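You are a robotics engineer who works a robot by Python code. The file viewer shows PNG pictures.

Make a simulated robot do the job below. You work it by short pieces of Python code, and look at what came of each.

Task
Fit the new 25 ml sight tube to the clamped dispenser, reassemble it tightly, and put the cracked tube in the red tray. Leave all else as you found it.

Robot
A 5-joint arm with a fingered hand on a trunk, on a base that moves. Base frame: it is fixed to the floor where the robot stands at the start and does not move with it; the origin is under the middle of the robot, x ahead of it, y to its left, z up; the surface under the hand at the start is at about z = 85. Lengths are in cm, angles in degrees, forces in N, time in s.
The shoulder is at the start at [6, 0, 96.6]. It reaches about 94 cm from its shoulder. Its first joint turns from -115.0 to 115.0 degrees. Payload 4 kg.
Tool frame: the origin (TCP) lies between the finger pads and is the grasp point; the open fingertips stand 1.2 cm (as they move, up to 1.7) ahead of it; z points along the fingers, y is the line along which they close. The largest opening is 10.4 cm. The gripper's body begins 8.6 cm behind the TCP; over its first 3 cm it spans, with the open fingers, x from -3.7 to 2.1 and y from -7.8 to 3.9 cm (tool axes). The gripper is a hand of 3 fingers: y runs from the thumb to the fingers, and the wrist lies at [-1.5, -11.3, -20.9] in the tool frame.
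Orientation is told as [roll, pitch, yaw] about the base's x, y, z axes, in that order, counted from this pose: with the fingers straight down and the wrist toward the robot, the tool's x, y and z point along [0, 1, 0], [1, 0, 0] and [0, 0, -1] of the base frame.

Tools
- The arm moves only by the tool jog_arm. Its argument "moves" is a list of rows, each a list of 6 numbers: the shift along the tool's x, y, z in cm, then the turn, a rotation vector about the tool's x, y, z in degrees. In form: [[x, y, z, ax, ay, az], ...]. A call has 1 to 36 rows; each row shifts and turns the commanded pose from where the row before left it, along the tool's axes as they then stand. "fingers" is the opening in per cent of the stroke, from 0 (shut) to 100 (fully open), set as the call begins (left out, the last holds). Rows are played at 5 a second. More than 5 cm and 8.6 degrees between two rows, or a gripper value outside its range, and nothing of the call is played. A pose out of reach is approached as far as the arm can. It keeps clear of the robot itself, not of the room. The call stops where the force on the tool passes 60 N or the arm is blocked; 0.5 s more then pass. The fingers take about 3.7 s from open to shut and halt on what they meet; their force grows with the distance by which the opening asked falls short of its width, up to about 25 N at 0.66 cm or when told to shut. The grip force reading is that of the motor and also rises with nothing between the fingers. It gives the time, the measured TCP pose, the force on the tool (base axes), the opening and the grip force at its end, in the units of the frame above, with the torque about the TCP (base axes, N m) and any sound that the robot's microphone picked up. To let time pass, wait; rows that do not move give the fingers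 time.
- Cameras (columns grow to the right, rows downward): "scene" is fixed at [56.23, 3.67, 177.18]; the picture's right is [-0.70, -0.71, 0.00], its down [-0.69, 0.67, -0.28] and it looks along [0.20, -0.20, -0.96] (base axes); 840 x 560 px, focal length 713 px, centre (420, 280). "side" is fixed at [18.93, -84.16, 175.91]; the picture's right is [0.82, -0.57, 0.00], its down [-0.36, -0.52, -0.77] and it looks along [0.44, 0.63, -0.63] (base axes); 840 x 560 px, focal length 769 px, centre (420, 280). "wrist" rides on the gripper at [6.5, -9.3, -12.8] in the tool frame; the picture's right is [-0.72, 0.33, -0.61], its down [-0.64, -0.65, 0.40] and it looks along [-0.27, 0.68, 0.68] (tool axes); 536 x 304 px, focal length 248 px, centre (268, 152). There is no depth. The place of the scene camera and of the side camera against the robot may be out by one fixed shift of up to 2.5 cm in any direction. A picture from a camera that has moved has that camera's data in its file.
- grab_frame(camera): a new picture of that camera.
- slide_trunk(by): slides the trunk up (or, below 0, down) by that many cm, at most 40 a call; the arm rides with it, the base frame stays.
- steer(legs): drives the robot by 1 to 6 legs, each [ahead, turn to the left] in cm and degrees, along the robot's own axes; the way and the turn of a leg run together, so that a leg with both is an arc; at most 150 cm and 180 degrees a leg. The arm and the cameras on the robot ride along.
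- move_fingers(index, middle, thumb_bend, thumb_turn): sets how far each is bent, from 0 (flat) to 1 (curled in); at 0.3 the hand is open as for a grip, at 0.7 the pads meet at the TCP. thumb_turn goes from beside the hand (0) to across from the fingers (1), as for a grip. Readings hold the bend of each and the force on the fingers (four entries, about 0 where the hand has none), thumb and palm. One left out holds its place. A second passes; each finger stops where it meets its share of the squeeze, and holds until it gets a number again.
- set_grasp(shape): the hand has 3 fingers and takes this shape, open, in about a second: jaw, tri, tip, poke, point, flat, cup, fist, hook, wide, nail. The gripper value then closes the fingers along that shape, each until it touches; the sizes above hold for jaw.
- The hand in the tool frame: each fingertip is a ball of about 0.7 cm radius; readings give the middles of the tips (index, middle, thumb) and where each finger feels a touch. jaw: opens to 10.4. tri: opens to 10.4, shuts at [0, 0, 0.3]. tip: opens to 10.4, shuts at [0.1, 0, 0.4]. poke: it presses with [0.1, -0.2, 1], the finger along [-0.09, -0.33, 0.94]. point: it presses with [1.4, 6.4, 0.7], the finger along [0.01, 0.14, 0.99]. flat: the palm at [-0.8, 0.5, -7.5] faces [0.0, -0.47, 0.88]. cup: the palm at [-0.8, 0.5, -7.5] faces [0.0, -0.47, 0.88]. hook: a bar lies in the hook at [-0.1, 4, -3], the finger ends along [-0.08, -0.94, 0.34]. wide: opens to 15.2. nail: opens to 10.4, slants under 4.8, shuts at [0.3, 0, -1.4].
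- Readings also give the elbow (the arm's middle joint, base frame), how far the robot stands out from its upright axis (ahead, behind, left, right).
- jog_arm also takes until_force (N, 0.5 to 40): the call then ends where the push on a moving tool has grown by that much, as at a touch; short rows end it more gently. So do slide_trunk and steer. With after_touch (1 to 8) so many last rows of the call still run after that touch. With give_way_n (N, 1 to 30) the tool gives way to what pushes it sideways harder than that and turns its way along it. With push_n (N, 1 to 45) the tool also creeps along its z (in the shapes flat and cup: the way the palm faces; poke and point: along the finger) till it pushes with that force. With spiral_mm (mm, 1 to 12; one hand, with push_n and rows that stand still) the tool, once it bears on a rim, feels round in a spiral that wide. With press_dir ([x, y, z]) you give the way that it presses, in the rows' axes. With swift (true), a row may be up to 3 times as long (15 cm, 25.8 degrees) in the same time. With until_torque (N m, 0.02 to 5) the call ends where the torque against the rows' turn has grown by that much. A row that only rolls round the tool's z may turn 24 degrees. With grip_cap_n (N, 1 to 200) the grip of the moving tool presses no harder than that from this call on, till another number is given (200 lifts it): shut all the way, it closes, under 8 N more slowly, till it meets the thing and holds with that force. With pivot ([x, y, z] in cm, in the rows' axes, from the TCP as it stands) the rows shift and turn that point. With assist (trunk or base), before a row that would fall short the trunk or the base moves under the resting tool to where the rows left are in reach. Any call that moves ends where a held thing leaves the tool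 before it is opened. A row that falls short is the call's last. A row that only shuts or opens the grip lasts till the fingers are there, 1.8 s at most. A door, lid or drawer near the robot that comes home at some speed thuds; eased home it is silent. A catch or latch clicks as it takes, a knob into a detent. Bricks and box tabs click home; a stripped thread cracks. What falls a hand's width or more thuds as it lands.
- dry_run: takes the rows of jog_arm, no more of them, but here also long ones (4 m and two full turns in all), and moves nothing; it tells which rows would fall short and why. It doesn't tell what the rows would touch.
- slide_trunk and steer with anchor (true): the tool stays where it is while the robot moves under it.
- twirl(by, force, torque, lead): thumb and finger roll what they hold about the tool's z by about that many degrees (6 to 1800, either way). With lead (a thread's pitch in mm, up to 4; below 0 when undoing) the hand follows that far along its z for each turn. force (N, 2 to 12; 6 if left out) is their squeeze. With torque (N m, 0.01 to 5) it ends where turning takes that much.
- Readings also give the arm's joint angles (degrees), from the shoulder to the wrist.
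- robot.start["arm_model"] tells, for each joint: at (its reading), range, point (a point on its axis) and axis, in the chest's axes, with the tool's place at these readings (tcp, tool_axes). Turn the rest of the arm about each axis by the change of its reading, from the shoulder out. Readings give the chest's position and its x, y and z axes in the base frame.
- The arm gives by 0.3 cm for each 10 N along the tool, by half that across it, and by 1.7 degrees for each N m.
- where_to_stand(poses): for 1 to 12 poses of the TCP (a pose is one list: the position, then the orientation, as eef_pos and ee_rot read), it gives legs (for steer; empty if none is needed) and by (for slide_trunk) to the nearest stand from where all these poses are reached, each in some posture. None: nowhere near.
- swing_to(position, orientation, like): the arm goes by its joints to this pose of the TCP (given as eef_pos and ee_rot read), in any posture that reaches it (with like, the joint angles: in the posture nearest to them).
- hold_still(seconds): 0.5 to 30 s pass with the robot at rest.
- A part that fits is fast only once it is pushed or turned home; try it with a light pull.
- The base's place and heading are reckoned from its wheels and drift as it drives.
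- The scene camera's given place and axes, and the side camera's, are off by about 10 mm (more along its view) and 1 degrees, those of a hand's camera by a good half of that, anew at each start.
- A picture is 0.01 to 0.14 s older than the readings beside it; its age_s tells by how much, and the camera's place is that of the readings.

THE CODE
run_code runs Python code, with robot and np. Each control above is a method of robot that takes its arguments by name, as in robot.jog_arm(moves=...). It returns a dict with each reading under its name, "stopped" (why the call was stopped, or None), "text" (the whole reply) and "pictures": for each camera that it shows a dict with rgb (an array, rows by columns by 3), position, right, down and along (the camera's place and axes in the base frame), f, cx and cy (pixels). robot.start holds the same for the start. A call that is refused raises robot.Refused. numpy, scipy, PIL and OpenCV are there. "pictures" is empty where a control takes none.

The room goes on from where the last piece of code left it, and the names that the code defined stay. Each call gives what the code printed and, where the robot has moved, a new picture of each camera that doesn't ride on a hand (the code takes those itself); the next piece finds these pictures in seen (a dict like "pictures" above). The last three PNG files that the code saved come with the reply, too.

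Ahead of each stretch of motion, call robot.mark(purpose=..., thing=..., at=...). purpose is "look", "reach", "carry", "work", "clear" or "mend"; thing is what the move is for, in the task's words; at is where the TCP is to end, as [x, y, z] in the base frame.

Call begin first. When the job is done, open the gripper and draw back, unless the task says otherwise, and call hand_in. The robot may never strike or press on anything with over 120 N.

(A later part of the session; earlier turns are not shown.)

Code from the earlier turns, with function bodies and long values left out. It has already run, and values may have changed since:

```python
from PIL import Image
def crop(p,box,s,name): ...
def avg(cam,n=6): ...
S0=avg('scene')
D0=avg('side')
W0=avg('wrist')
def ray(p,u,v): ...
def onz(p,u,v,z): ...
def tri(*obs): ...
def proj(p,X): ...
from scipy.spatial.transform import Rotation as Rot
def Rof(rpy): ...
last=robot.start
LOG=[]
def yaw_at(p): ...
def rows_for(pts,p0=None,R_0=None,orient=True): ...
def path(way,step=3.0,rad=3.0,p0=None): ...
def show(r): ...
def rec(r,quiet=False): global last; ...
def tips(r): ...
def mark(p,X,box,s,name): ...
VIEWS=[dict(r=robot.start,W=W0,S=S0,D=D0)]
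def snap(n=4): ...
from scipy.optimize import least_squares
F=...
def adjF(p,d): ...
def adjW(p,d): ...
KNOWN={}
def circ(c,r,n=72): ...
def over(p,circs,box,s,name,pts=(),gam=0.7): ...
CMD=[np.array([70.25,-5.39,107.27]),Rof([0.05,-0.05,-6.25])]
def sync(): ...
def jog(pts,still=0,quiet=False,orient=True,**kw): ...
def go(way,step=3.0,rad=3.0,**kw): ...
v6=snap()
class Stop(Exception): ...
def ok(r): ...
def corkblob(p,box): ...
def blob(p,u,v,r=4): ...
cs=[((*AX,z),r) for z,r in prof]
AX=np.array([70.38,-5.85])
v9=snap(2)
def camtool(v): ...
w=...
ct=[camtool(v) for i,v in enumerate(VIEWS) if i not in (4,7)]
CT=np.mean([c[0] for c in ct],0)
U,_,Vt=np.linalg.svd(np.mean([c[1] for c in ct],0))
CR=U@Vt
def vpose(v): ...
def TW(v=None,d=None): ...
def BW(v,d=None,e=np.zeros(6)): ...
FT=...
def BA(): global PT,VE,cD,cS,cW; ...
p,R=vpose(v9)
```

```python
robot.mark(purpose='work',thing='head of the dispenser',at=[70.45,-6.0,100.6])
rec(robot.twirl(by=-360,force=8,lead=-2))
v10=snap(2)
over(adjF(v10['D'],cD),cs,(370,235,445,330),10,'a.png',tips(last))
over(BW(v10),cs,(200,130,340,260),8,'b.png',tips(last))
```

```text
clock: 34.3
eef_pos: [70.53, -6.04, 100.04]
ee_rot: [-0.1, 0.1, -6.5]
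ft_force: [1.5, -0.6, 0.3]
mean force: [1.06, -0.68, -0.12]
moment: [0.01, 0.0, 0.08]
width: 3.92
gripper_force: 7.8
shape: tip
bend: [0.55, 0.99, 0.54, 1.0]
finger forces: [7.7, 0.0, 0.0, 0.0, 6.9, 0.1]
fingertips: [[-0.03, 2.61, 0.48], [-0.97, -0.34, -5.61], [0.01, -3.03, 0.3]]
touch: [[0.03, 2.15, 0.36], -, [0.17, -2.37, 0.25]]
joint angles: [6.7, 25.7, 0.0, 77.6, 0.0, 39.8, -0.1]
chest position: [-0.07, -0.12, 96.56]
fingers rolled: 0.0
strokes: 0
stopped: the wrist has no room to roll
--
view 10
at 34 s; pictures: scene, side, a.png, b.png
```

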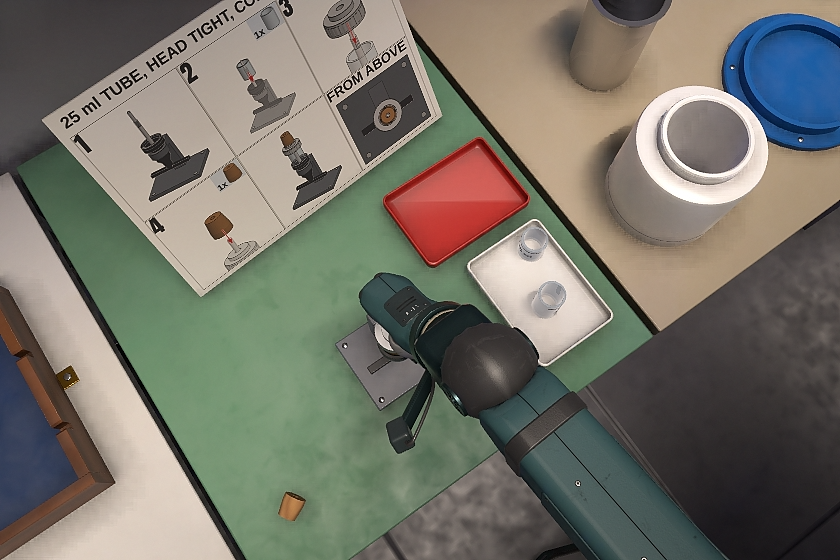

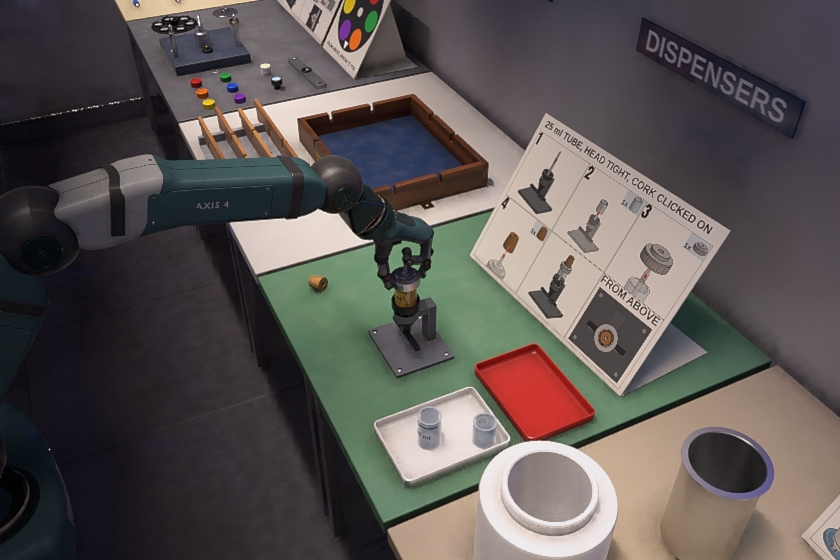

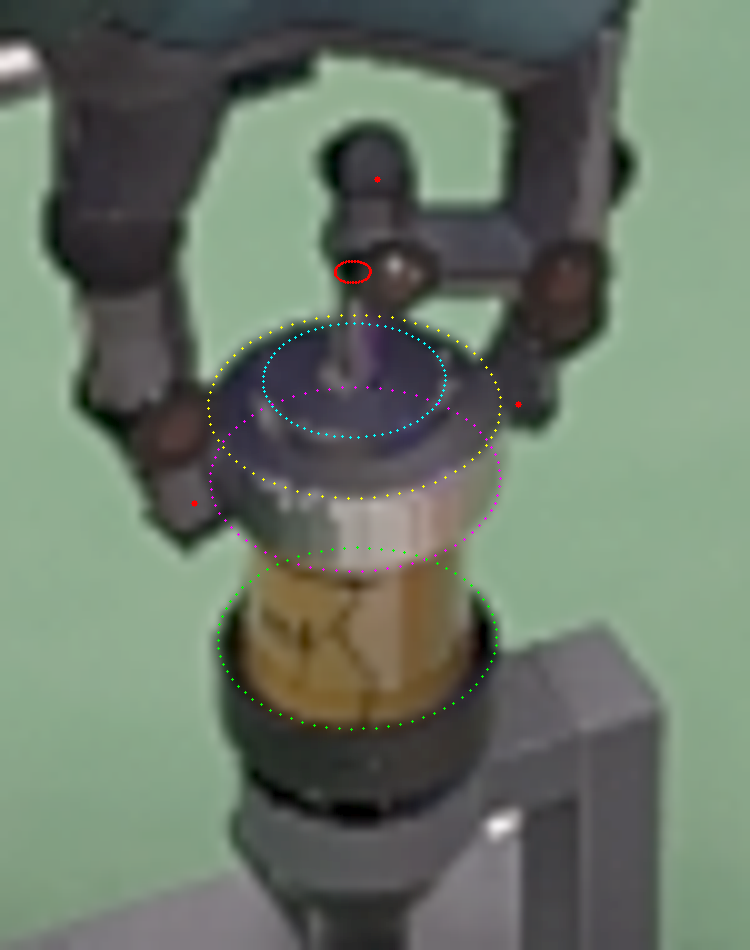

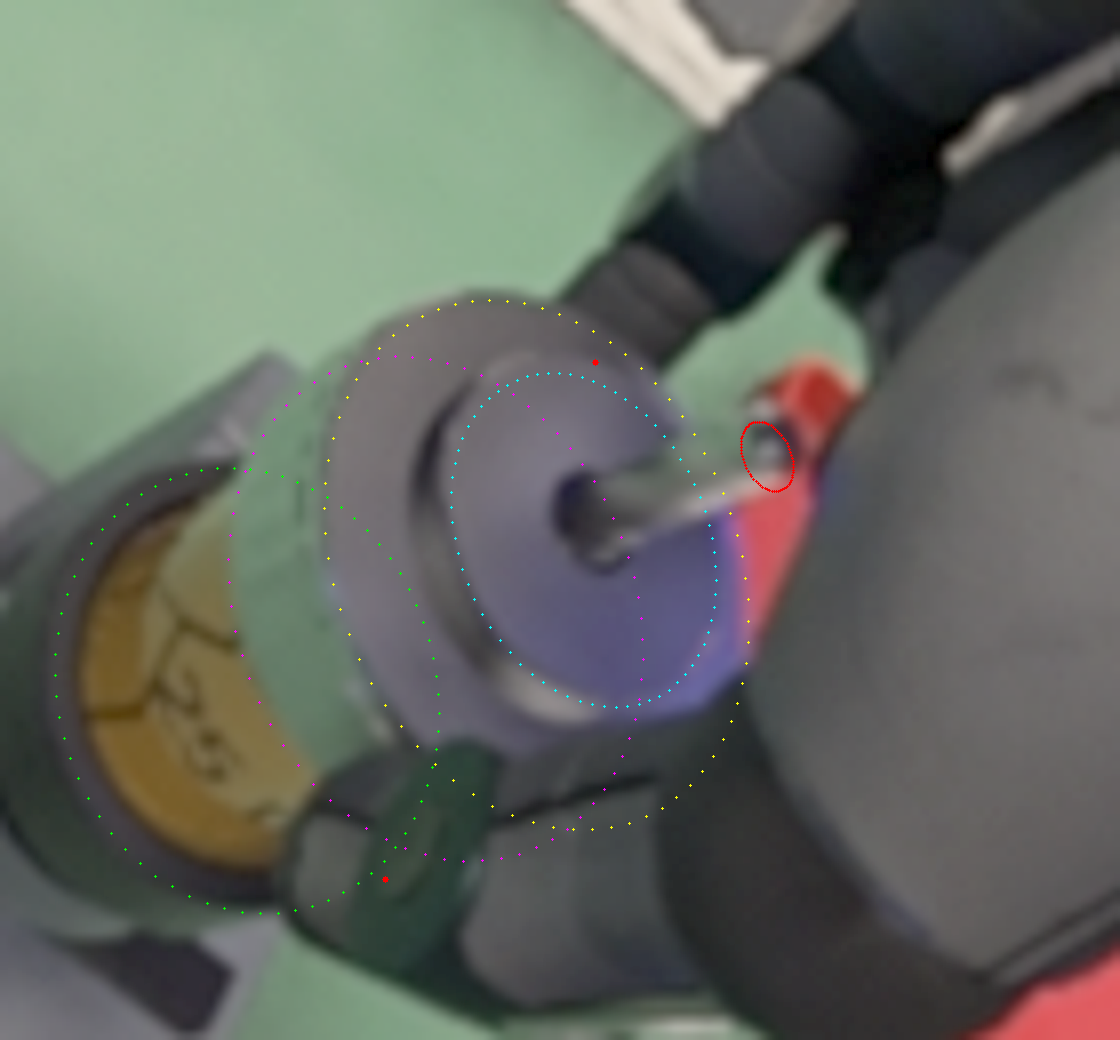

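```python
def toolplane(v,u,w,x):
    p,R=vpose(v);o,d=ray(adjF(D0,cD),u,w);o=R.T@(o-p);d=R.T@d;return (o+d*(x-o[0])/d[0]).round(2)
print('DIP closed',toolplane(v10,410.0,262.5,-1.65),'PIP',toolplane(v10,426.6,263.8,-1.8),'tip',toolplane(v10,406.8,251.3,-0.97))
print('DIP open',toolplane(v9,414.0,265.5,-1.65),'PIP',toolplane(v9,430.8,263.5,-1.8),'tip',toolplane(v9,407.2,256.3,-0.94))
for z in (103.0,103.2,103.4):print(z,(proj(adjF(D0,cD),[*AX,z])-[380,245])*12)
# arm model
AM=robot.start['arm_model']
def FK(q):
    R=np.eye(3);t=np.zeros(3);P=[]
    for i in range(7):
        a=np.array(AM['axis'][i]);c=np.array(AM['point'][i]);P.append(R@c+t)
        if not a.any():continue
        Ri=Rot.from_rotvec(a/np.linalg.norm(a)*np.radians(q[i]-AM['at'][i])).as_matrix()
        t=R@(c-Ri@c)+t;R=R@Ri
    ch=np.array([-0.09,-0.11,96.56])
    return R@np.array(AM['tcp'])+t+ch,R@np.array(AM['tool_axes']).T,np.array(P)+ch
for l in LOG: print((FK(l['joint angles'])[0]-l['eef_pos']).round(2))
TA=np.array(AM['tool_axes']).T;A7=TA.T@np.array(AM['axis'][6]);WR=TA.T@(np.array(AM['point'][5])-AM['tcp']);print(A7,WR)
J1=np.array([5.91,-0.11])
from scipy.optimize import brentq
def feas(p,R):
    w=p+R@WR;d=w[:2]-J1;d/=np.linalg.norm(d);a=R@A7;return d[0]*a[1]-d[1]*a[0]
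PIV=np.array([0.08,-0.12,0.36])
def pinch_pose(C,phi,piv=None,pitch=0):
    # pinch line level; hand leans by phi about it; yaw follows from the 5-joint constraint
    piv=PIV if piv is None else piv
    def mk(yaw):
        R=Rof([0,pitch,yaw])@Rot.from_rotvec([0,-phi,0],degrees=True).as_matrix();return np.array(C,float)-R@piv,R
    y0=yaw_at(C);yaw=brentq(lambda y:feas(*mk(y)),y0-75,y0+75)
    return (*mk(yaw),yaw)
def rows_poses(poses,p=None,R=None):
    p=CMD[0] if p is None else p;R=CMD[1] if R is None else R;rows=[]
    for q in poses:
        rows.append([float(x) for x in np.r_[R.T@(q[0]-p),Rot.from_matrix(R.T@q[1]).as_rotvec(degrees=True)]]);p,R=q[0],q[1]
    return rows
C=np.array([*AX,99.75])
for phi in (-80,-70,-60,-45,-30,-15,0,15,30,45,60,70,80):
    p,R,y=pinch_pose(C,phi);print(phi,round(y,1),p.round(2),'wrist',(p+R@WR).round(1),'cam',(p+R@CT).round(1))
for sg in (1,-1): print(robot.dry_run(moves=rows_poses([pinch_pose(C,sg*f) for f in np.arange(5,75,5)]))['text'])
```

```text
DIP closed [-1.65 -0.35 -4.14] PIP [-1.8   2.42 -2.97] tip [-0.97 -0.51 -5.84]
DIP open [-1.65  0.35 -3.29] PIP [-1.8   3.17 -2.73] tip [-0.94 -0.42 -4.83]
103.0 [303.48299375 210.85881045]
103.2 [303.32721935 198.37933829]
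103.4 [303.17110786 185.87286134]
[ 0.01 -0.18 -0.09]
[-0.15 -0.24 -0.02]
[-0.04 -0.09  0.04]
[-0.06 -0.1  -0.06]
[-0.02 -0.04 -0.03]
[-0.2  -0.15 -0.03]
[-0.03 -0.18 -0.09]
[-0.08 -0.32  0.  ]
[-0.07 -0.27 -0.01]
[-0.1  -0.11 -0.03]
[-0.13 -0.13  0.02]
[3.5400000e-05 6.0178479e-01 7.9862724e-01] [ -1.511179 -11.346524 -20.924939]
-80 -61.2 [70.11 -6.13 99.73] wrist [ 46.4  -6.2 101.9] cam [ 55.6  -3.6 108.4]
-70 -60.0 [70.12 -6.14 99.8 ] wrist [ 47.   -6.4 105.5] cam [ 57.   -3.1 110.3]
-60 -57.7 [70.15 -6.14 99.86] wrist [ 48.1  -6.6 109. ] cam [ 58.6  -2.5 111.9]
-45 -51.9 [70.21 -6.14 99.95] wrist [ 50.7  -7.  113.7] cam [ 61.   -1.6 113.6]
-30 -42.0 [ 70.3   -6.12 100.02] wrist [ 54.   -7.3 117.4] cam [ 62.9  -0.5 114.4]
-15 -26.7 [ 70.41  -6.06 100.08] wrist [ 57.2  -7.1 119.9] cam [ 63.5   0.7 114.2]
0 -6.5 [ 70.49  -5.94 100.11] wrist [ 59.   -6.2 121. ] cam [ 62.1   1.6 112.9]
15 14.0 [ 70.49  -5.81 100.12] wrist [ 58.5  -4.7 120.7] cam [ 59.2   1.3 110.8]
30 29.8 [ 70.43  -5.69 100.1 ] wrist [ 56.   -3.4 119. ] cam [ 56.4   0.2 108. ]
45 40.3 [ 70.34  -5.62 100.06] wrist [ 52.8  -2.5 115.9] cam [ 54.5  -1.2 104.5]
60 46.6 [ 70.26  -5.58 100.  ] wrist [ 49.8  -1.9 111.8] cam [ 53.5  -2.4 100.8]
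70 49.2 [70.22 -5.56 99.95] wrist [ 48.3  -1.6 108.5] cam [53.4 -3.2 98.2]
80 50.7 [70.19 -5.54 99.89] wrist [ 47.3  -1.4 105. ] cam [53.7 -4.  95.7]
every row is in reach
fingertips at the last pose, as now bent (base frame): [[72.3, -4.0, 99.8], [66.3, -2.6, 102.8], [68.6, -8.2, 99.9]]
every row is in reach
fingertips at the last pose, as now bent (base frame): [[71.9, -8.3, 99.7], [65.2, -8.8, 100.9], [69.0, -3.5, 99.7]]
at 34 s; pictures: scene, side
```

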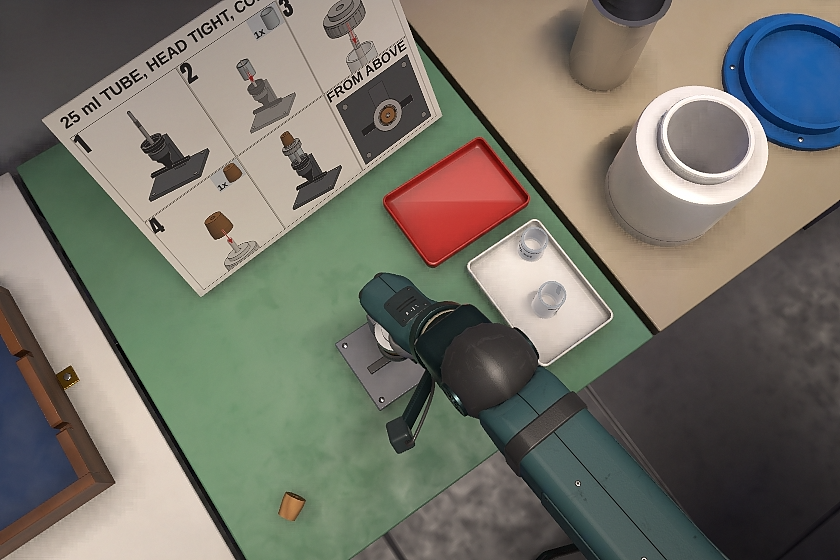

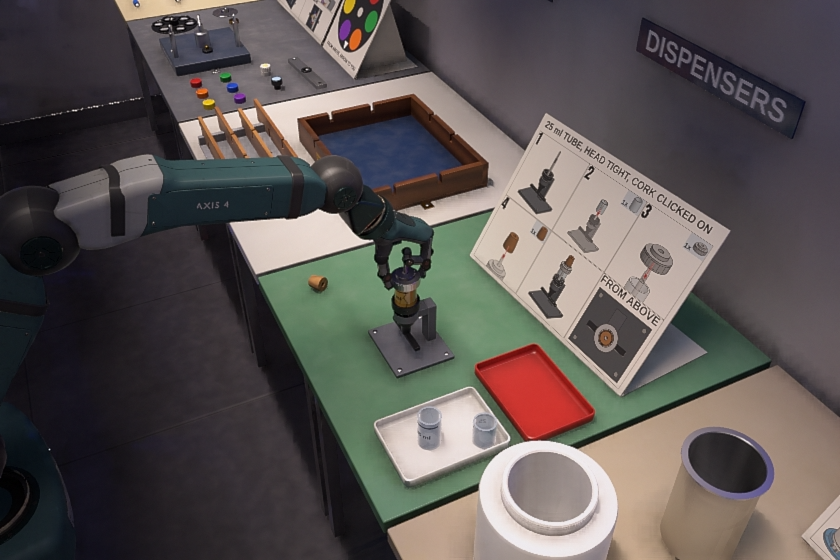

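```python
AX=np.array([70.37,-5.89]);PIV=np.array([0.02,-0.13,0.38])
CMD[:]=[np.array([70.48,-6.04,100.10]),Rof([-0.07,0.07,-6.52])]
def play(poses,still=0,quiet=False,**kw):
    r=rec(robot.jog_arm(moves=rows_poses(poses)+[[0.]*6]*still,**kw),True)
    if r['stopped'] or 'push_n' in kw or 'give_way_n' in kw: sync()
    elif len(poses): CMD[:]=[poses[-1][0].copy(),poses[-1][1].copy()]
    if not quiet: brief(r)
    return r
def brief(r):
    print(f"t{r['clock']} pos{r['eef_pos']} rot{r['ee_rot']} F{r.get('mean force',r['ft_force'])} M{r['moment']} w{r['width']} g{r['gripper_force']} ff{r['finger forces']}\n   tips{r['fingertips']} touch{r.get('touch')} heard:{r.get('heard')} stop:{r['stopped']}")
PH=np.linspace(-80,80,321);_R=[pinch_pose([*AX,100],f)[1] for f in PH]
ARC=np.r_[0,np.cumsum([np.degrees(Rot.from_matrix(a.T@b).magnitude()) for a,b in zip(_R,_R[1:])])]
def stroke(f0,f1,z0,z1,step=8.0,lift=0.0):
    a0,a1=np.interp([f0,f1],PH,ARC);n=max(1,int(np.ceil(abs(a1-a0)/step)));out=[]
    for t in np.arange(1,n+1)/n:
        f=np.interp(a0+(a1-a0)*t,ARC,PH)
        out.append(pinch_pose([*AX,z0+(z1-z0)*t+lift*min(1,np.sin(np.pi*t)*2.2)],f))
    return out
ZH=99.95
ok(play([],still=1,fingers=54))
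ok(play(stroke(0,-30,99.75,ZH)))
ok(play([],still=2,fingers=0,grip_cap_n=18))
v11=snap(2)
play(stroke(-30,-10,ZH,ZH+0.01,4.0),until_torque=0.7)
v12=snap(2)
def pair(ps,box,s,name,gam=0.7):
    ims=[np.array(Image.fromarray(p['rgb']).crop(box).resize((int((box[2]-box[0])*s),int((box[3]-box[1])*s)),Image.BICUBIC)) for p in ps]
    Image.fromarray((255*(np.hstack(ims)/255.)**gam).astype(np.uint8)).save(name)
pair([v11['D'],v12['D']],(370,240,445,325),9,'a.png');pair([v11['W'],v12['W']],(200,140,320,260),6,'b.png')
```

```text
t35.3 pos[70.5, -6.04, 100.07] rot[-0.1, 0.1, -6.5] F[0.36, -0.36, -0.08] M[0.01, -0.01, 0.04] w5.62 g0.0 ff[0.1, 0.1, 0.1, 0.1, 0.0, 0.0]
   tips[[-0.04, 3.48, 0.45], [-0.91, -0.43, -5.07], [-0.03, -3.58, 0.3]] touchNone heard:None stop:None
t36.9 pos[70.23, -6.05, 100.36] rot[30.0, 0.1, -42.2] F[0.1, 0.4, 0.1] M[-0.02, 0.0, 0.0] w5.71 g0.1 ff[0.0, 0.0, 0.2, 0.0, 0.0, 0.0]
   tips[[-0.04, 3.48, 0.45], [-0.91, -0.42, -4.64], [-0.03, -3.58, 0.3]] touchNone heard:None stop:None
t38.6 pos[70.31, -6.13, 100.24] rot[29.9, 0.1, -42.1] F[0.31, 0.12, 0.0] M[-0.02, -0.04, -0.05] w3.85 g18.8 ff[16.4, 0.0, 0.0, 0.0, 17.0, 0.0]
   tips[[-0.07, 2.62, 0.4], [-0.9, -0.33, -5.33], [0.11, -2.97, 0.35]] touch[[0.04, 2.17, 0.39], None, [0.01, -2.3, 0.18]] heard:None stop:None
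view 11
t40.7 pos[70.48, -6.31, 100.37] rot[10.1, -0.2, -20.8] F[-1.2, 2.1, 1.0] M[-0.02, -0.04, -0.31] w3.6 g17.9 ff[15.6, 0.0, 0.1, 0.0, 17.9, 0.0]
   tips[[-0.1, 2.43, 0.41], [-0.92, -0.31, -5.75], [0.26, -2.91, 0.31]] touch[[-0.12, 1.92, 0.41], None, [0.31, -2.46, 0.26]] heard:None stop:None
view 12
at 41 s; pictures: scene, side, a.png, b.png
```

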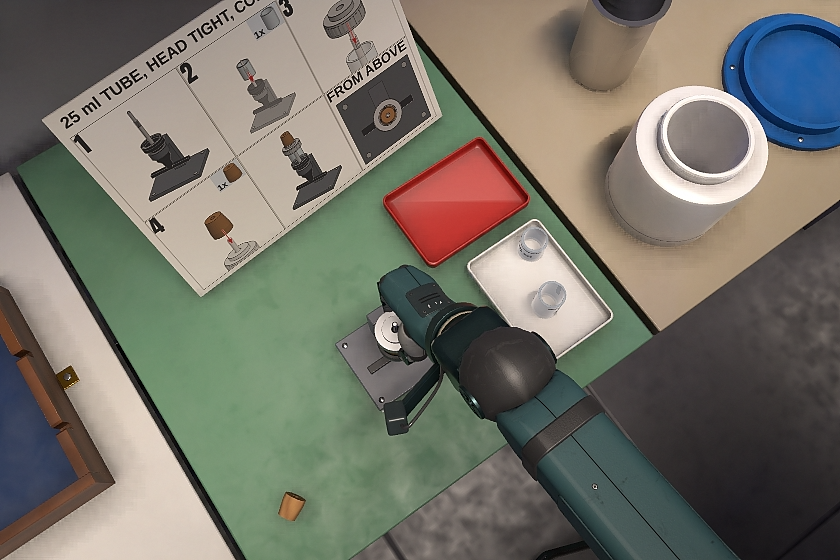

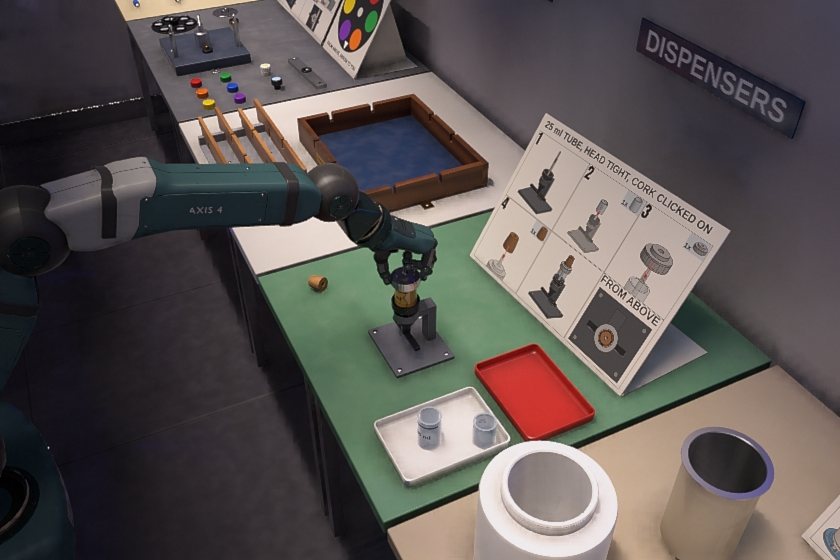

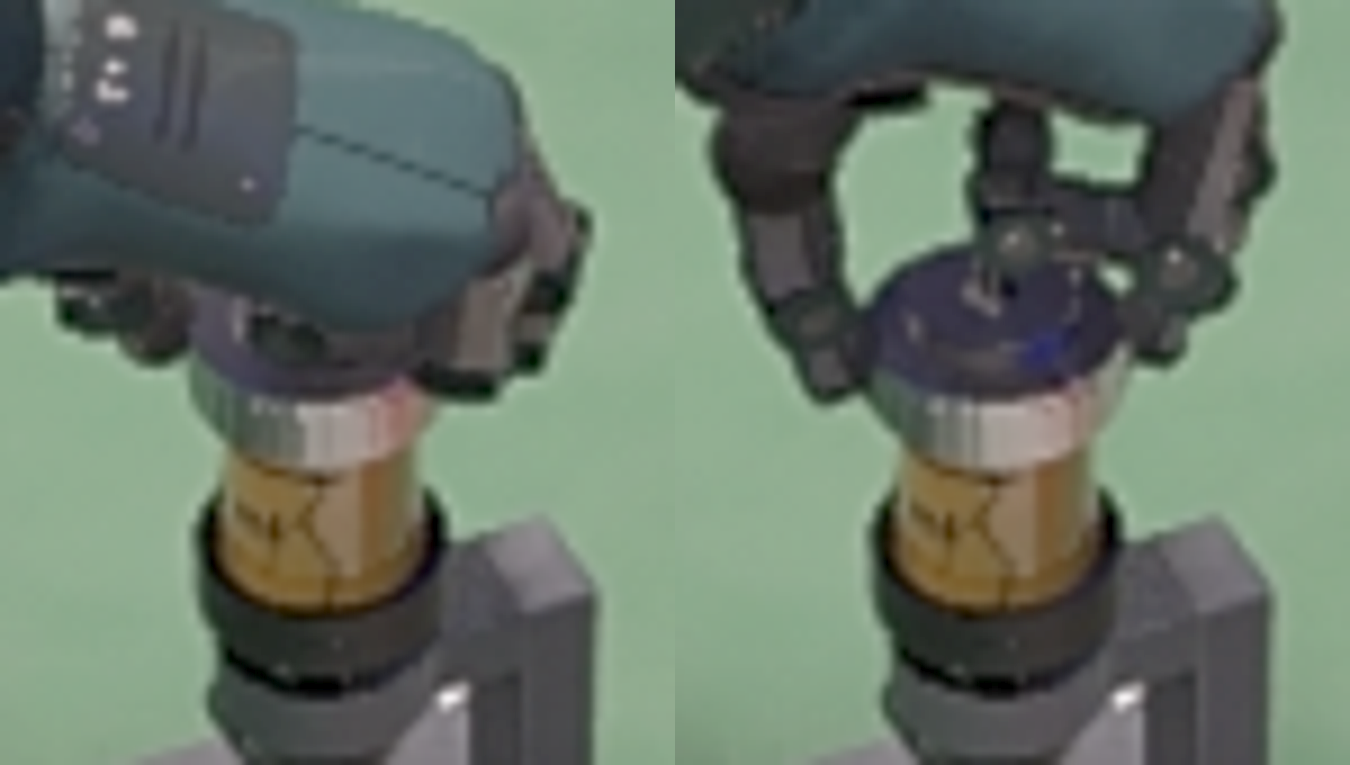

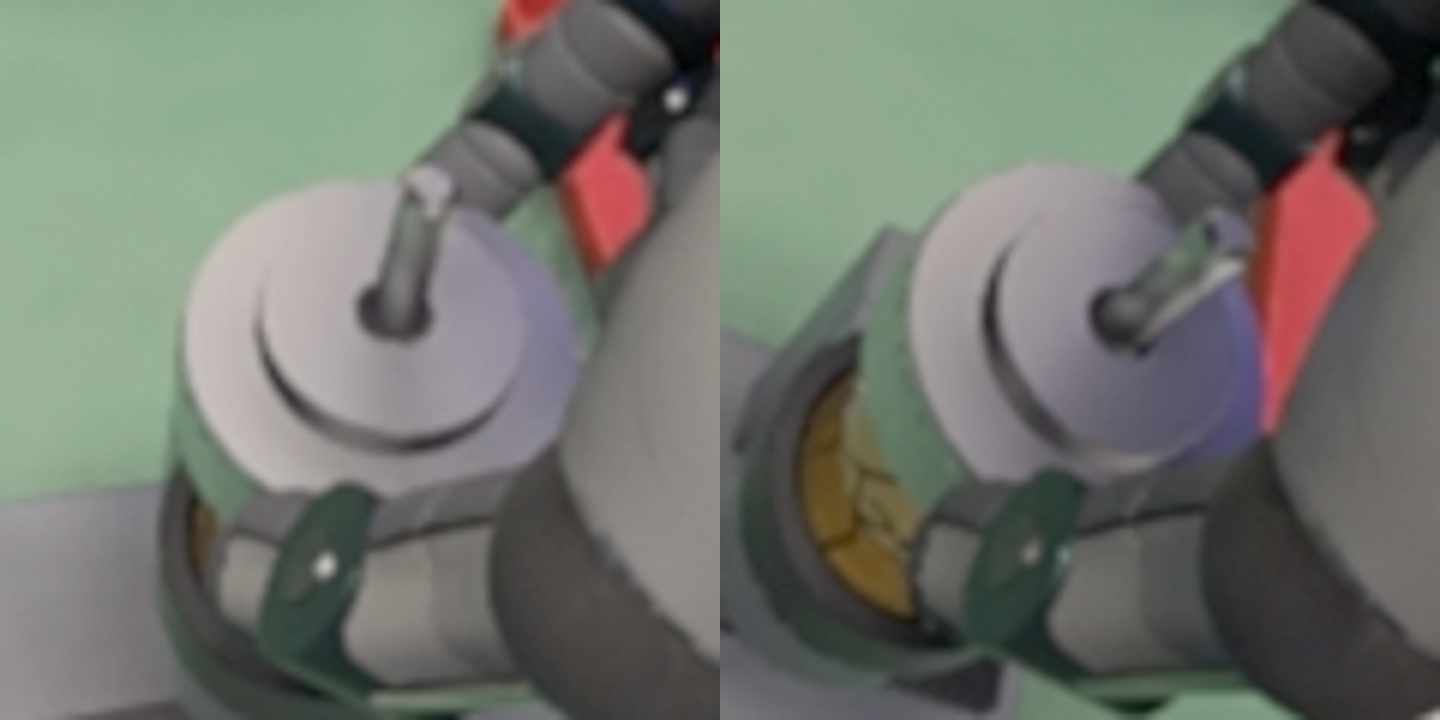

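```python
ok(play(stroke(-10,12,ZH+0.01,ZH+0.03,5.0),until_torque=0.5))
v13=snap(2)
pair([v12['D'],v13['D']],(380,255,430,310),13,'a.png');pair([v12['W'],v13['W']],(200,140,320,260),6,'b.png')
```

```text
t42.7 pos[70.58, -6.01, 100.34] rot[-12.2, -0.4, 10.2] F[0.8, -3.4, -0.4] M[0.04, -0.08, -0.02] w3.68 g18.0 ff[17.6, 0.0, 0.0, 0.0, 17.3, 0.0]
   tips[[0.12, 2.57, 0.37], [-0.92, -0.31, -5.75], [-0.43, -2.77, 0.29]] touch[[0.11, 2.07, 0.4], None, [-0.3, -2.41, 0.22]] heard:None stop:None
view 13
at 43 s; pictures: scene, side, a.png, b.png
```

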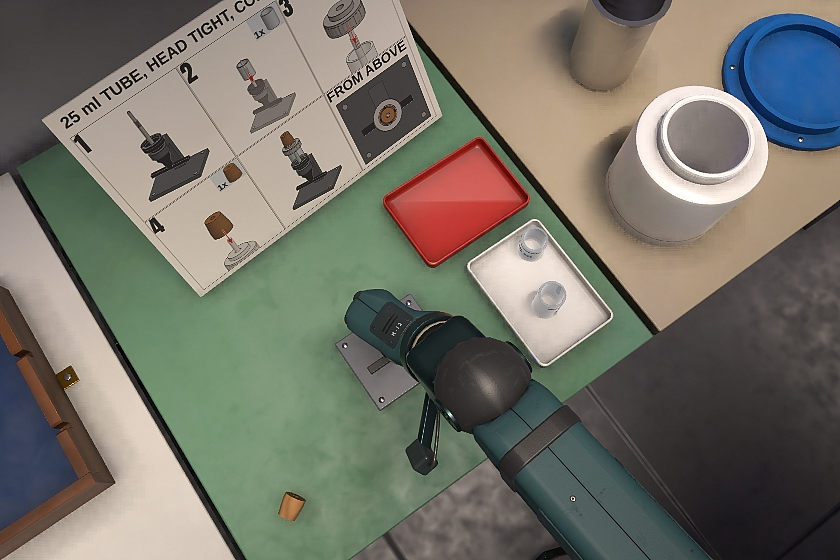

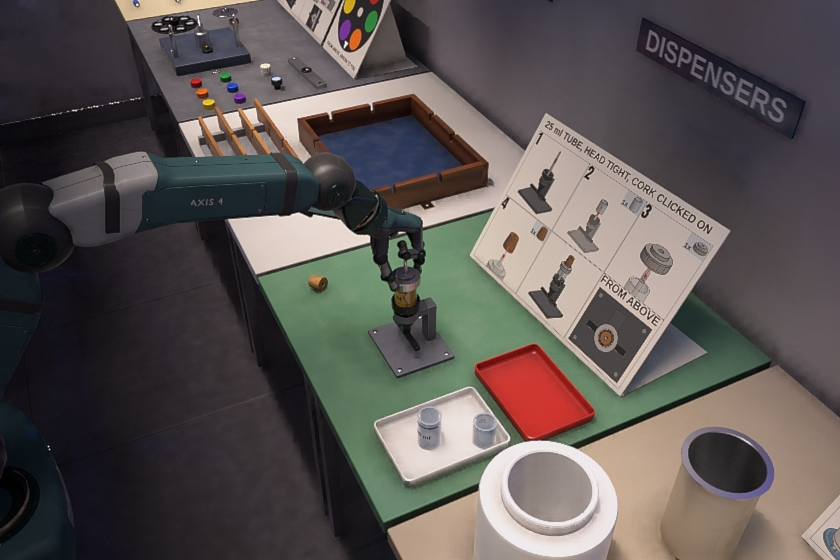

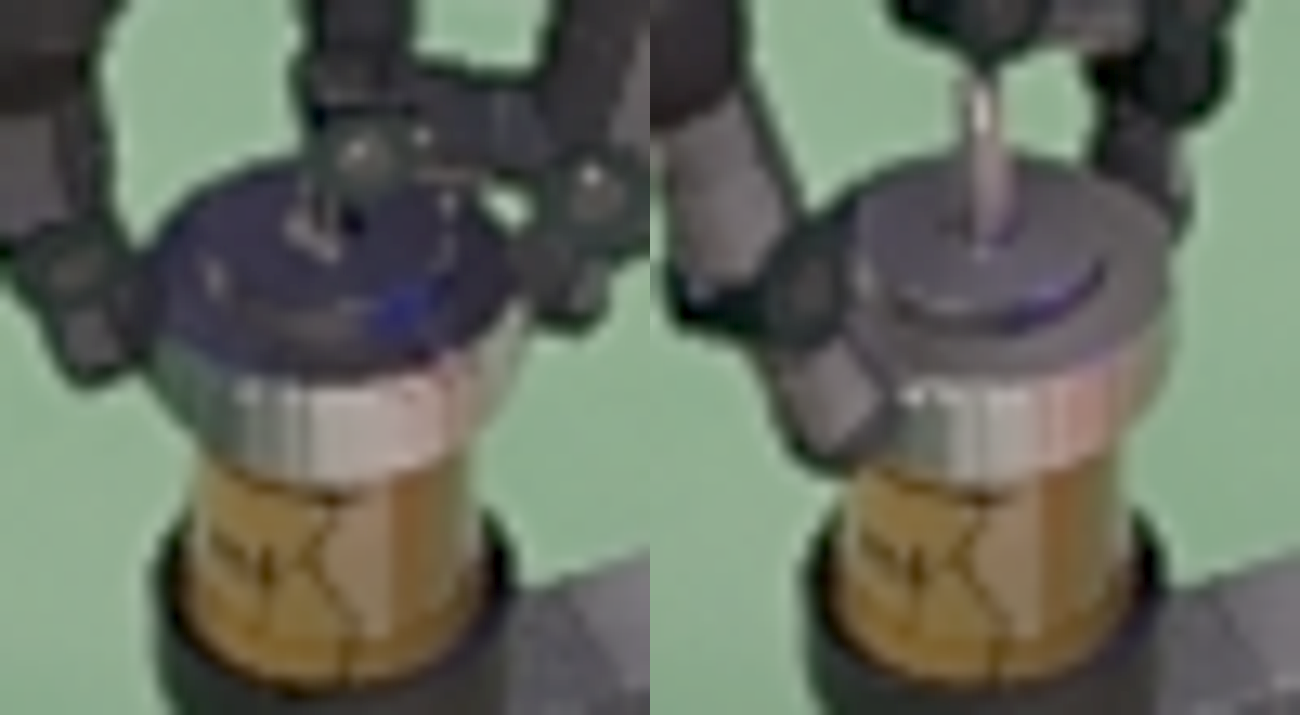

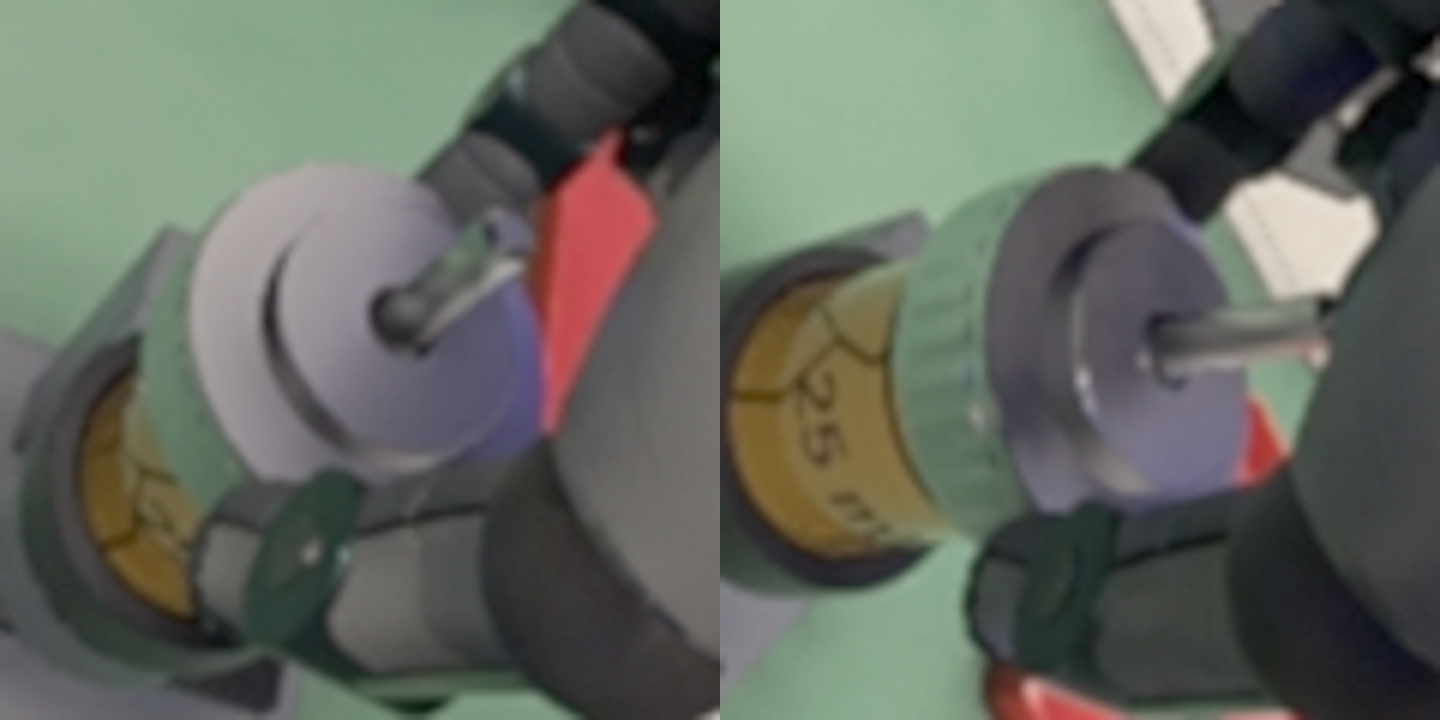

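```python
PM=42
ok(play(stroke(12,PM,ZH+0.03,ZH+0.05),grip_cap_n=6))
UN=[snap(2)]
def undo(z_from,zg,dz=0.1):
    ok(play([],still=1,fingers=52,quiet=True))
    ok(play(stroke(PM,-PM,z_from,zg,8.4,lift=0.7),quiet=True))
    ok(play([],still=1,fingers=0,grip_cap_n=8))
    ok(play(stroke(-PM,PM,zg,zg+dz,8.4),still=2,grip_cap_n=6))
    UN.append(snap(2));return zg+dz
zc=undo(ZH+0.05,ZH)
pair([u['W'] for u in UN],(200,110,330,260),5,'b.png');pair([u['D'] for u in UN],(380,255,430,310),12,'a.png')
```

```text
t44.3 pos[70.25, -5.61, 100.3] rot[-42.2, -0.2, 38.4] F[-0.9, -1.5, 0.9] M[0.0, 0.0, -0.04] w3.79 g6.2 ff[5.0, 0.0, 0.0, 0.0, 6.1, 0.0]
   tips[[-0.01, 2.62, 0.39], [-0.92, -0.31, -5.75], [-0.01, -2.87, 0.22]] touch[[0.03, 2.11, 0.43], None, [-0.03, -2.42, 0.27]] heard:None stop:None
view 14
t50.7 pos[70.26, -6.14, 100.03] rot[42.0, -0.1, -50.5] F[0.2, -0.32, 0.11] M[-0.05, 0.05, 0.0] w3.94 g8.4 ff[7.8, 0.0, 0.0, 0.0, 7.6, 0.0]
   tips[[-0.05, 2.66, 0.41], [-0.73, -0.38, -5.31], [0.0, -2.96, 0.29]] touch[[0.01, 2.11, 0.41], None, [0.0, -2.33, 0.28]] heard:None stop:None
t54.2 pos[70.35, -5.62, 100.24] rot[-42.1, -0.2, 38.2] F[0.2, -1.22, -0.76] M[-0.03, -0.01, -0.03] w3.68 g6.2 ff[5.4, 0.1, 0.1, 0.0, 6.6, 0.0]
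   tips[[-0.09, 2.51, 0.42], [-0.81, -0.32, -5.95], [0.06, -3.05, 0.33]] touch[[-0.1, 1.97, 0.36], None, [0.0, -2.44, 0.4]] heard:None stop:None
view 15
at 54 s; pictures: scene, side, b.png, a.png
```

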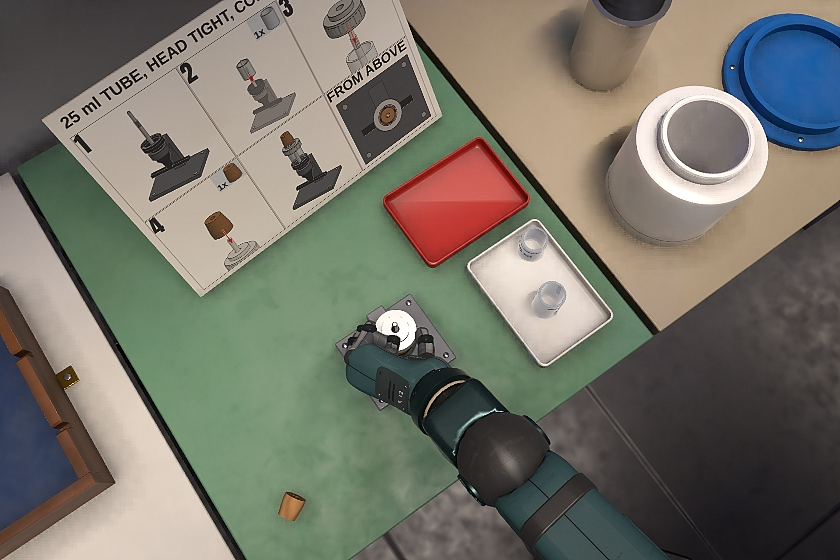

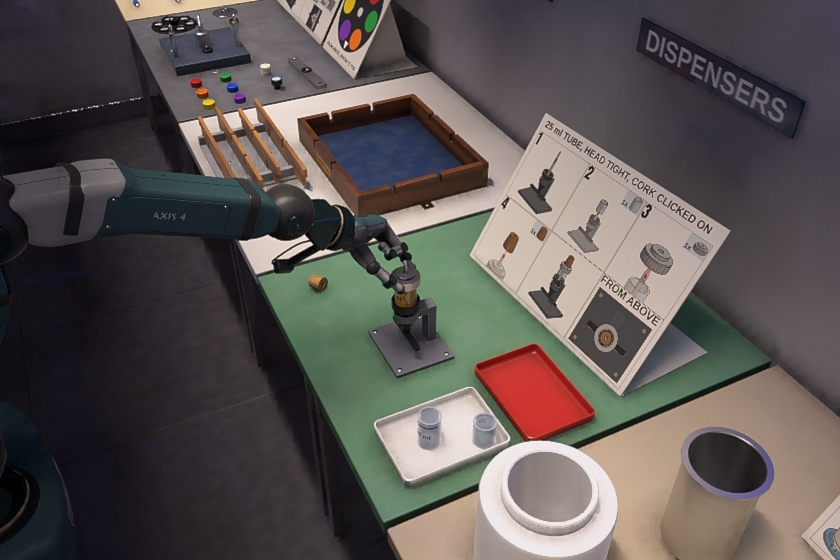

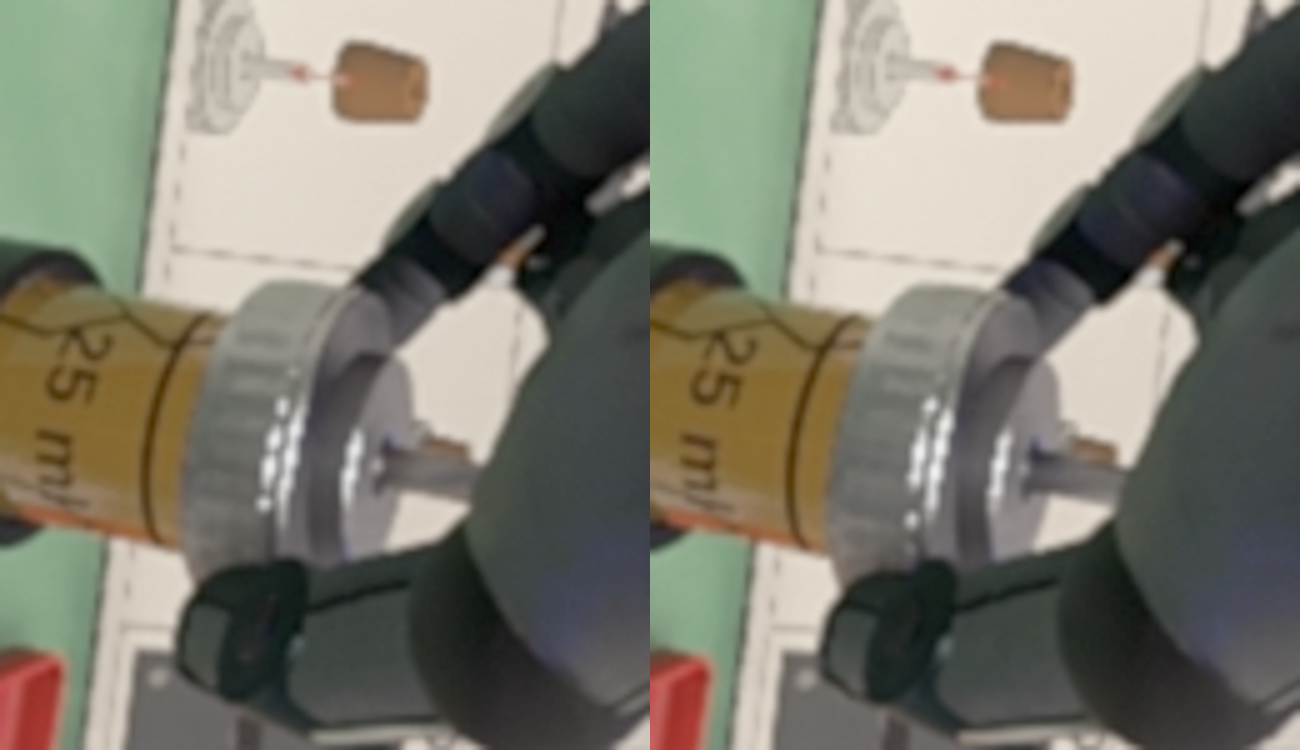

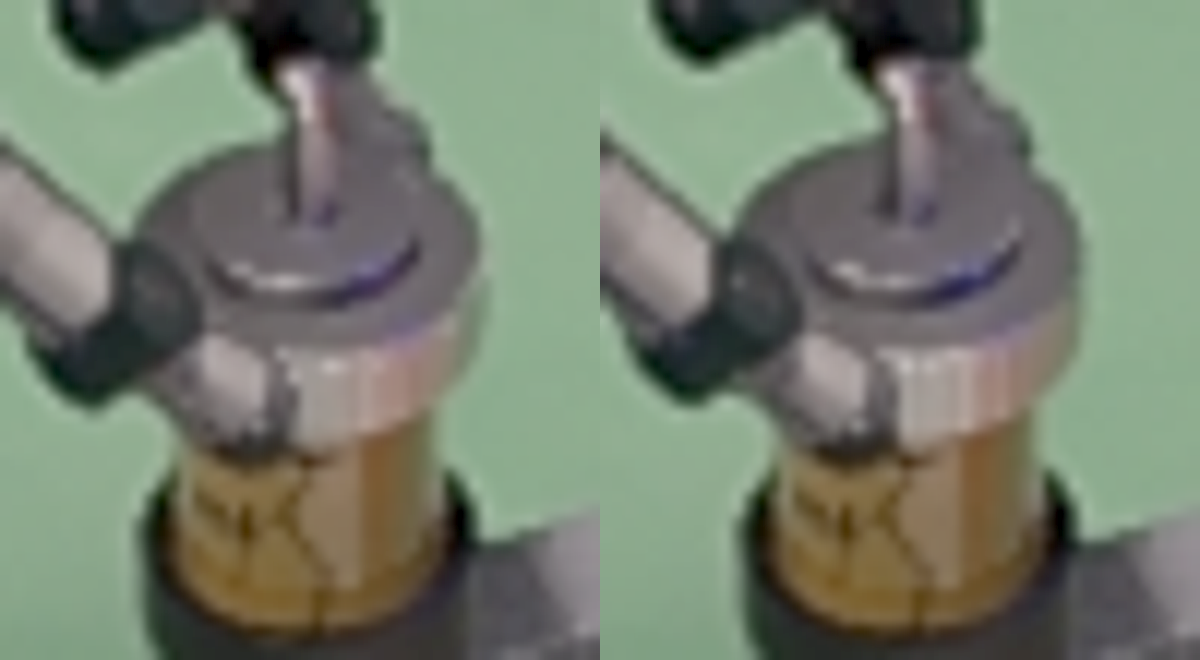

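```python
from scipy.ndimage import map_coordinates
def prof_along(p,azs,r,zs,c=None):
    c=AX if c is None else c;out=[]
    for az in np.radians(azs):
        uv=proj(p,np.stack([c[0]+r*np.cos(az)+0*zs,c[1]+r*np.sin(az)+0*zs,zs],1))
        out.append(np.stack([map_coordinates(p['rgb'][...,k].astype(float),[uv[:,1]-.5,uv[:,0]-.5],order=1) for k in range(3)],1))
    return np.mean(out,0)
def headz(v):
    zs=np.arange(98.6,100.1,0.01);a=prof_along(adjF(v['D'],cD),np.arange(238,262,3),2.25,zs)[:,2]
    lo,hi=a[:10].mean(),a[-20:].mean();return round(zs[np.argmax(a>(lo+hi)/2)],3)
def gapw(v):
    zs=np.arange(97.7,100.2,0.01);a=prof_along(BW(v),np.arange(150,180,3),1.7,zs)
    i=np.argmin(a[:110,0]);b=a[:,2]/a[:,0];j=i+20+np.argmax(b[i+20:]>0.6);return round(zs[i],2),round(zs[j]-zs[i],2)
print([headz(VIEWS[i]) for i in (8,9,10,11,12,13,14,15)],[gapw(u) for u in UN])
for l in LOG[-7:]: print(l['eef_pos'],(FK(l['joint angles'])[0]+[0.08,0.15,0.03]).round(2),l['clock'],l['stopped'],l['finger forces'],l['fingertips'][1])
print(CMD[0])
```

```text
[np.float64(99.09), np.float64(99.09), np.float64(99.09), np.float64(99.09), np.float64(99.09), np.float64(99.12), np.float64(99.13), np.float64(99.15)] [(np.float64(98.3), np.float64(0.55)), (np.float64(98.21), np.float64(0.58))]
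[70.48, -6.31, 100.37] [ 70.46  -6.31 100.39] 40.7 None [15.6, 0.0, 0.1, 0.0, 17.9, 0.0] [-0.92, -0.31, -5.75]
[70.58, -6.01, 100.34] [ 70.51  -5.7  100.35] 42.7 None [17.6, 0.0, 0.0, 0.0, 17.3, 0.0] [-0.92, -0.31, -5.75]
[70.25, -5.61, 100.3] [ 70.35  -5.66 100.28] 44.3 None [5.0, 0.0, 0.0, 0.0, 6.1, 0.0] [-0.92, -0.31, -5.75]
[70.25, -5.56, 100.29] [ 70.32  -5.65 100.25] 45.6 None [0.0, 0.0, 0.0, 0.0, 0.1, 0.0] [-0.96, -0.47, -4.72]
[70.16, -6.29, 100.15] [ 70.2   -6.08 100.13] 49.2 None [0.0, 0.1, 0.0, 0.0, 0.0, 0.0] [-0.83, -0.42, -4.72]
[70.26, -6.14, 100.03] [ 70.25  -6.2  100.08] 50.7 None [7.8, 0.0, 0.0, 0.0, 7.6, 0.0] [-0.73, -0.38, -5.31]
[70.35, -5.62, 100.24] [ 70.37  -5.53 100.34] 54.2 None [5.4, 0.1, 0.1, 0.0, 6.6, 0.0] [-0.81, -0.32, -5.95]
[ 70.32237275  -5.62177019 100.34577765]
at 54 s; pictures: none, as the robot has not moved
```

```python
hz=headz(UN[-1])
for k in range(4):
    zc=undo(zc,hz+0.88,0.17)
    h=headz(UN[-1]);print('stroke',len(UN),'head',h,gapw(UN[-1]))
    d=h-hz;hz=h
    if d>0.085:print('free?');break
pair([u['W'] for u in UN[-2:]],(200,110,330,260),5,'b.png');pair([u['D'] for u in UN[-2:]],(380,255,430,310),12,'a.png')
```

```text
t60.5 pos[70.47, -6.29, 100.34] rot[42.1, 0.1, -50.5] F[0.39, -0.42, -0.17] M[-0.05, -0.01, 0.0] w3.76 g7.9 ff[7.9, 0.0, 0.0, 0.0, 7.3, 0.1]
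   tips[[-0.05, 2.49, 0.39], [-0.88, -0.36, -5.22], [0.06, -3.07, 0.31]] touch[[0.0, 1.91, 0.41], None, [-0.06, -2.41, 0.3]] heard:None stop:None
t64.1 pos[70.4, -5.88, 100.45] rot[-42.1, -0.2, 38.3] F[2.12, 0.16, -1.66] M[0.02, 0.03, -0.02] w4.0 g5.6 ff[6.1, 0.0, 0.0, 0.0, 5.8, 0.0]
   tips[[-0.05, 2.49, 0.39], [-0.72, -0.3, -5.95], [0.06, -3.07, 0.31]] touch[[0.1, 2.01, 0.34], None, [-0.13, -2.36, 0.29]] heard:None stop:None
view 16
stroke 3 head 99.19 (np.float64(98.24), np.float64(0.58))
t70.2 pos[70.35, -6.15, 100.24] rot[41.9, 0.0, -50.4] F[0.15, 0.11, 0.01] M[0.0, -0.03, -0.06] w4.08 g8.1 ff[7.0, 0.0, 0.0, 0.0, 7.7, 0.1]
   tips[[0.01, 2.56, 0.42], [-0.89, -0.37, -5.24], [0.06, -2.93, 0.25]] touch[[0.12, 2.24, 0.41], None, [-0.01, -2.42, 0.23]] heard:None stop:None
t73.7 pos[70.44, -5.66, 100.39] rot[-42.0, -0.3, 38.3] F[1.01, 0.09, -2.81] M[0.03, -0.02, -0.04] w3.89 g6.1 ff[6.2, 0.0, 0.0, 0.0, 5.7, 0.1]
   tips[[0.01, 2.56, 0.42], [-0.89, -0.21, -5.85], [0.0, -3.04, 0.29]] touch[[0.12, 2.06, 0.37], None, [-0.03, -2.43, 0.2]] heard:None stop:None
view 17
stroke 4 head 99.2 (np.float64(98.25), np.float64(0.62))
t79.6 pos[70.29, -6.02, 100.44] rot[41.9, -0.1, -50.4] F[0.36, -0.34, 0.3] M[-0.01, -0.01, -0.05] w3.96 g7.7 ff[7.4, 0.1, 0.0, 0.1, 7.4, 0.0]
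   tips[[0.03, 2.64, 0.43], [-0.93, -0.43, -5.15], [0.05, -2.86, 0.27]] touch[[0.01, 2.23, 0.53], None, [-0.06, -2.47, 0.19]] heard:None stop:None
t83.2 pos[70.38, -5.49, 100.52] rot[-42.0, 0.0, 38.5] F[0.77, -0.72, -1.65] M[0.04, 0.01, -0.04] w3.85 g6.1 ff[5.7, 0.0, 0.0, 0.0, 5.9, 0.0]
   tips[[0.01, 2.52, 0.45], [-0.92, -0.19, -5.92], [-0.05, -2.97, 0.16]] touch[[0.18, 2.15, 0.47], None, [-0.07, -2.47, 0.31]] heard:None stop:None
view 18
stroke 5 head 99.24 (np.float64(98.3), np.float64(0.66))
t89.1 pos[70.27, -6.13, 100.4] rot[42.0, -0.2, -50.3] F[-0.09, 0.09, 0.28] M[0.0, -0.01, -0.02] w4.05 g7.7 ff[6.5, 0.1, 0.0, 0.0, 7.1, 0.0]
   tips[[0.0, 2.72, 0.35], [-0.91, -0.41, -5.29], [0.04, -2.91, 0.31]] touch[[0.09, 2.24, 0.39], None, [0.06, -2.42, 0.15]] heard:None stop:None
t92.7 pos[70.51, -5.65, 100.48] rot[-42.1, 0.0, 38.4] F[-0.8, -1.36, -0.96] M[0.02, -0.04, -0.03] w3.98 g5.8 ff[4.5, 0.0, 0.0, 0.1, 5.6, 0.0]
   tips[[0.0, 2.59, 0.34], [-0.79, -0.34, -5.91], [0.1, -2.98, 0.23]] touch[[0.14, 2.17, 0.24], None, [-0.01, -2.35, 0.37]] heard:None stop:None
view 19
stroke 6 head 99.26 (np.float64(98.29), np.float64(0.7))
at 93 s; pictures: scene, side, b.png, a.png
```

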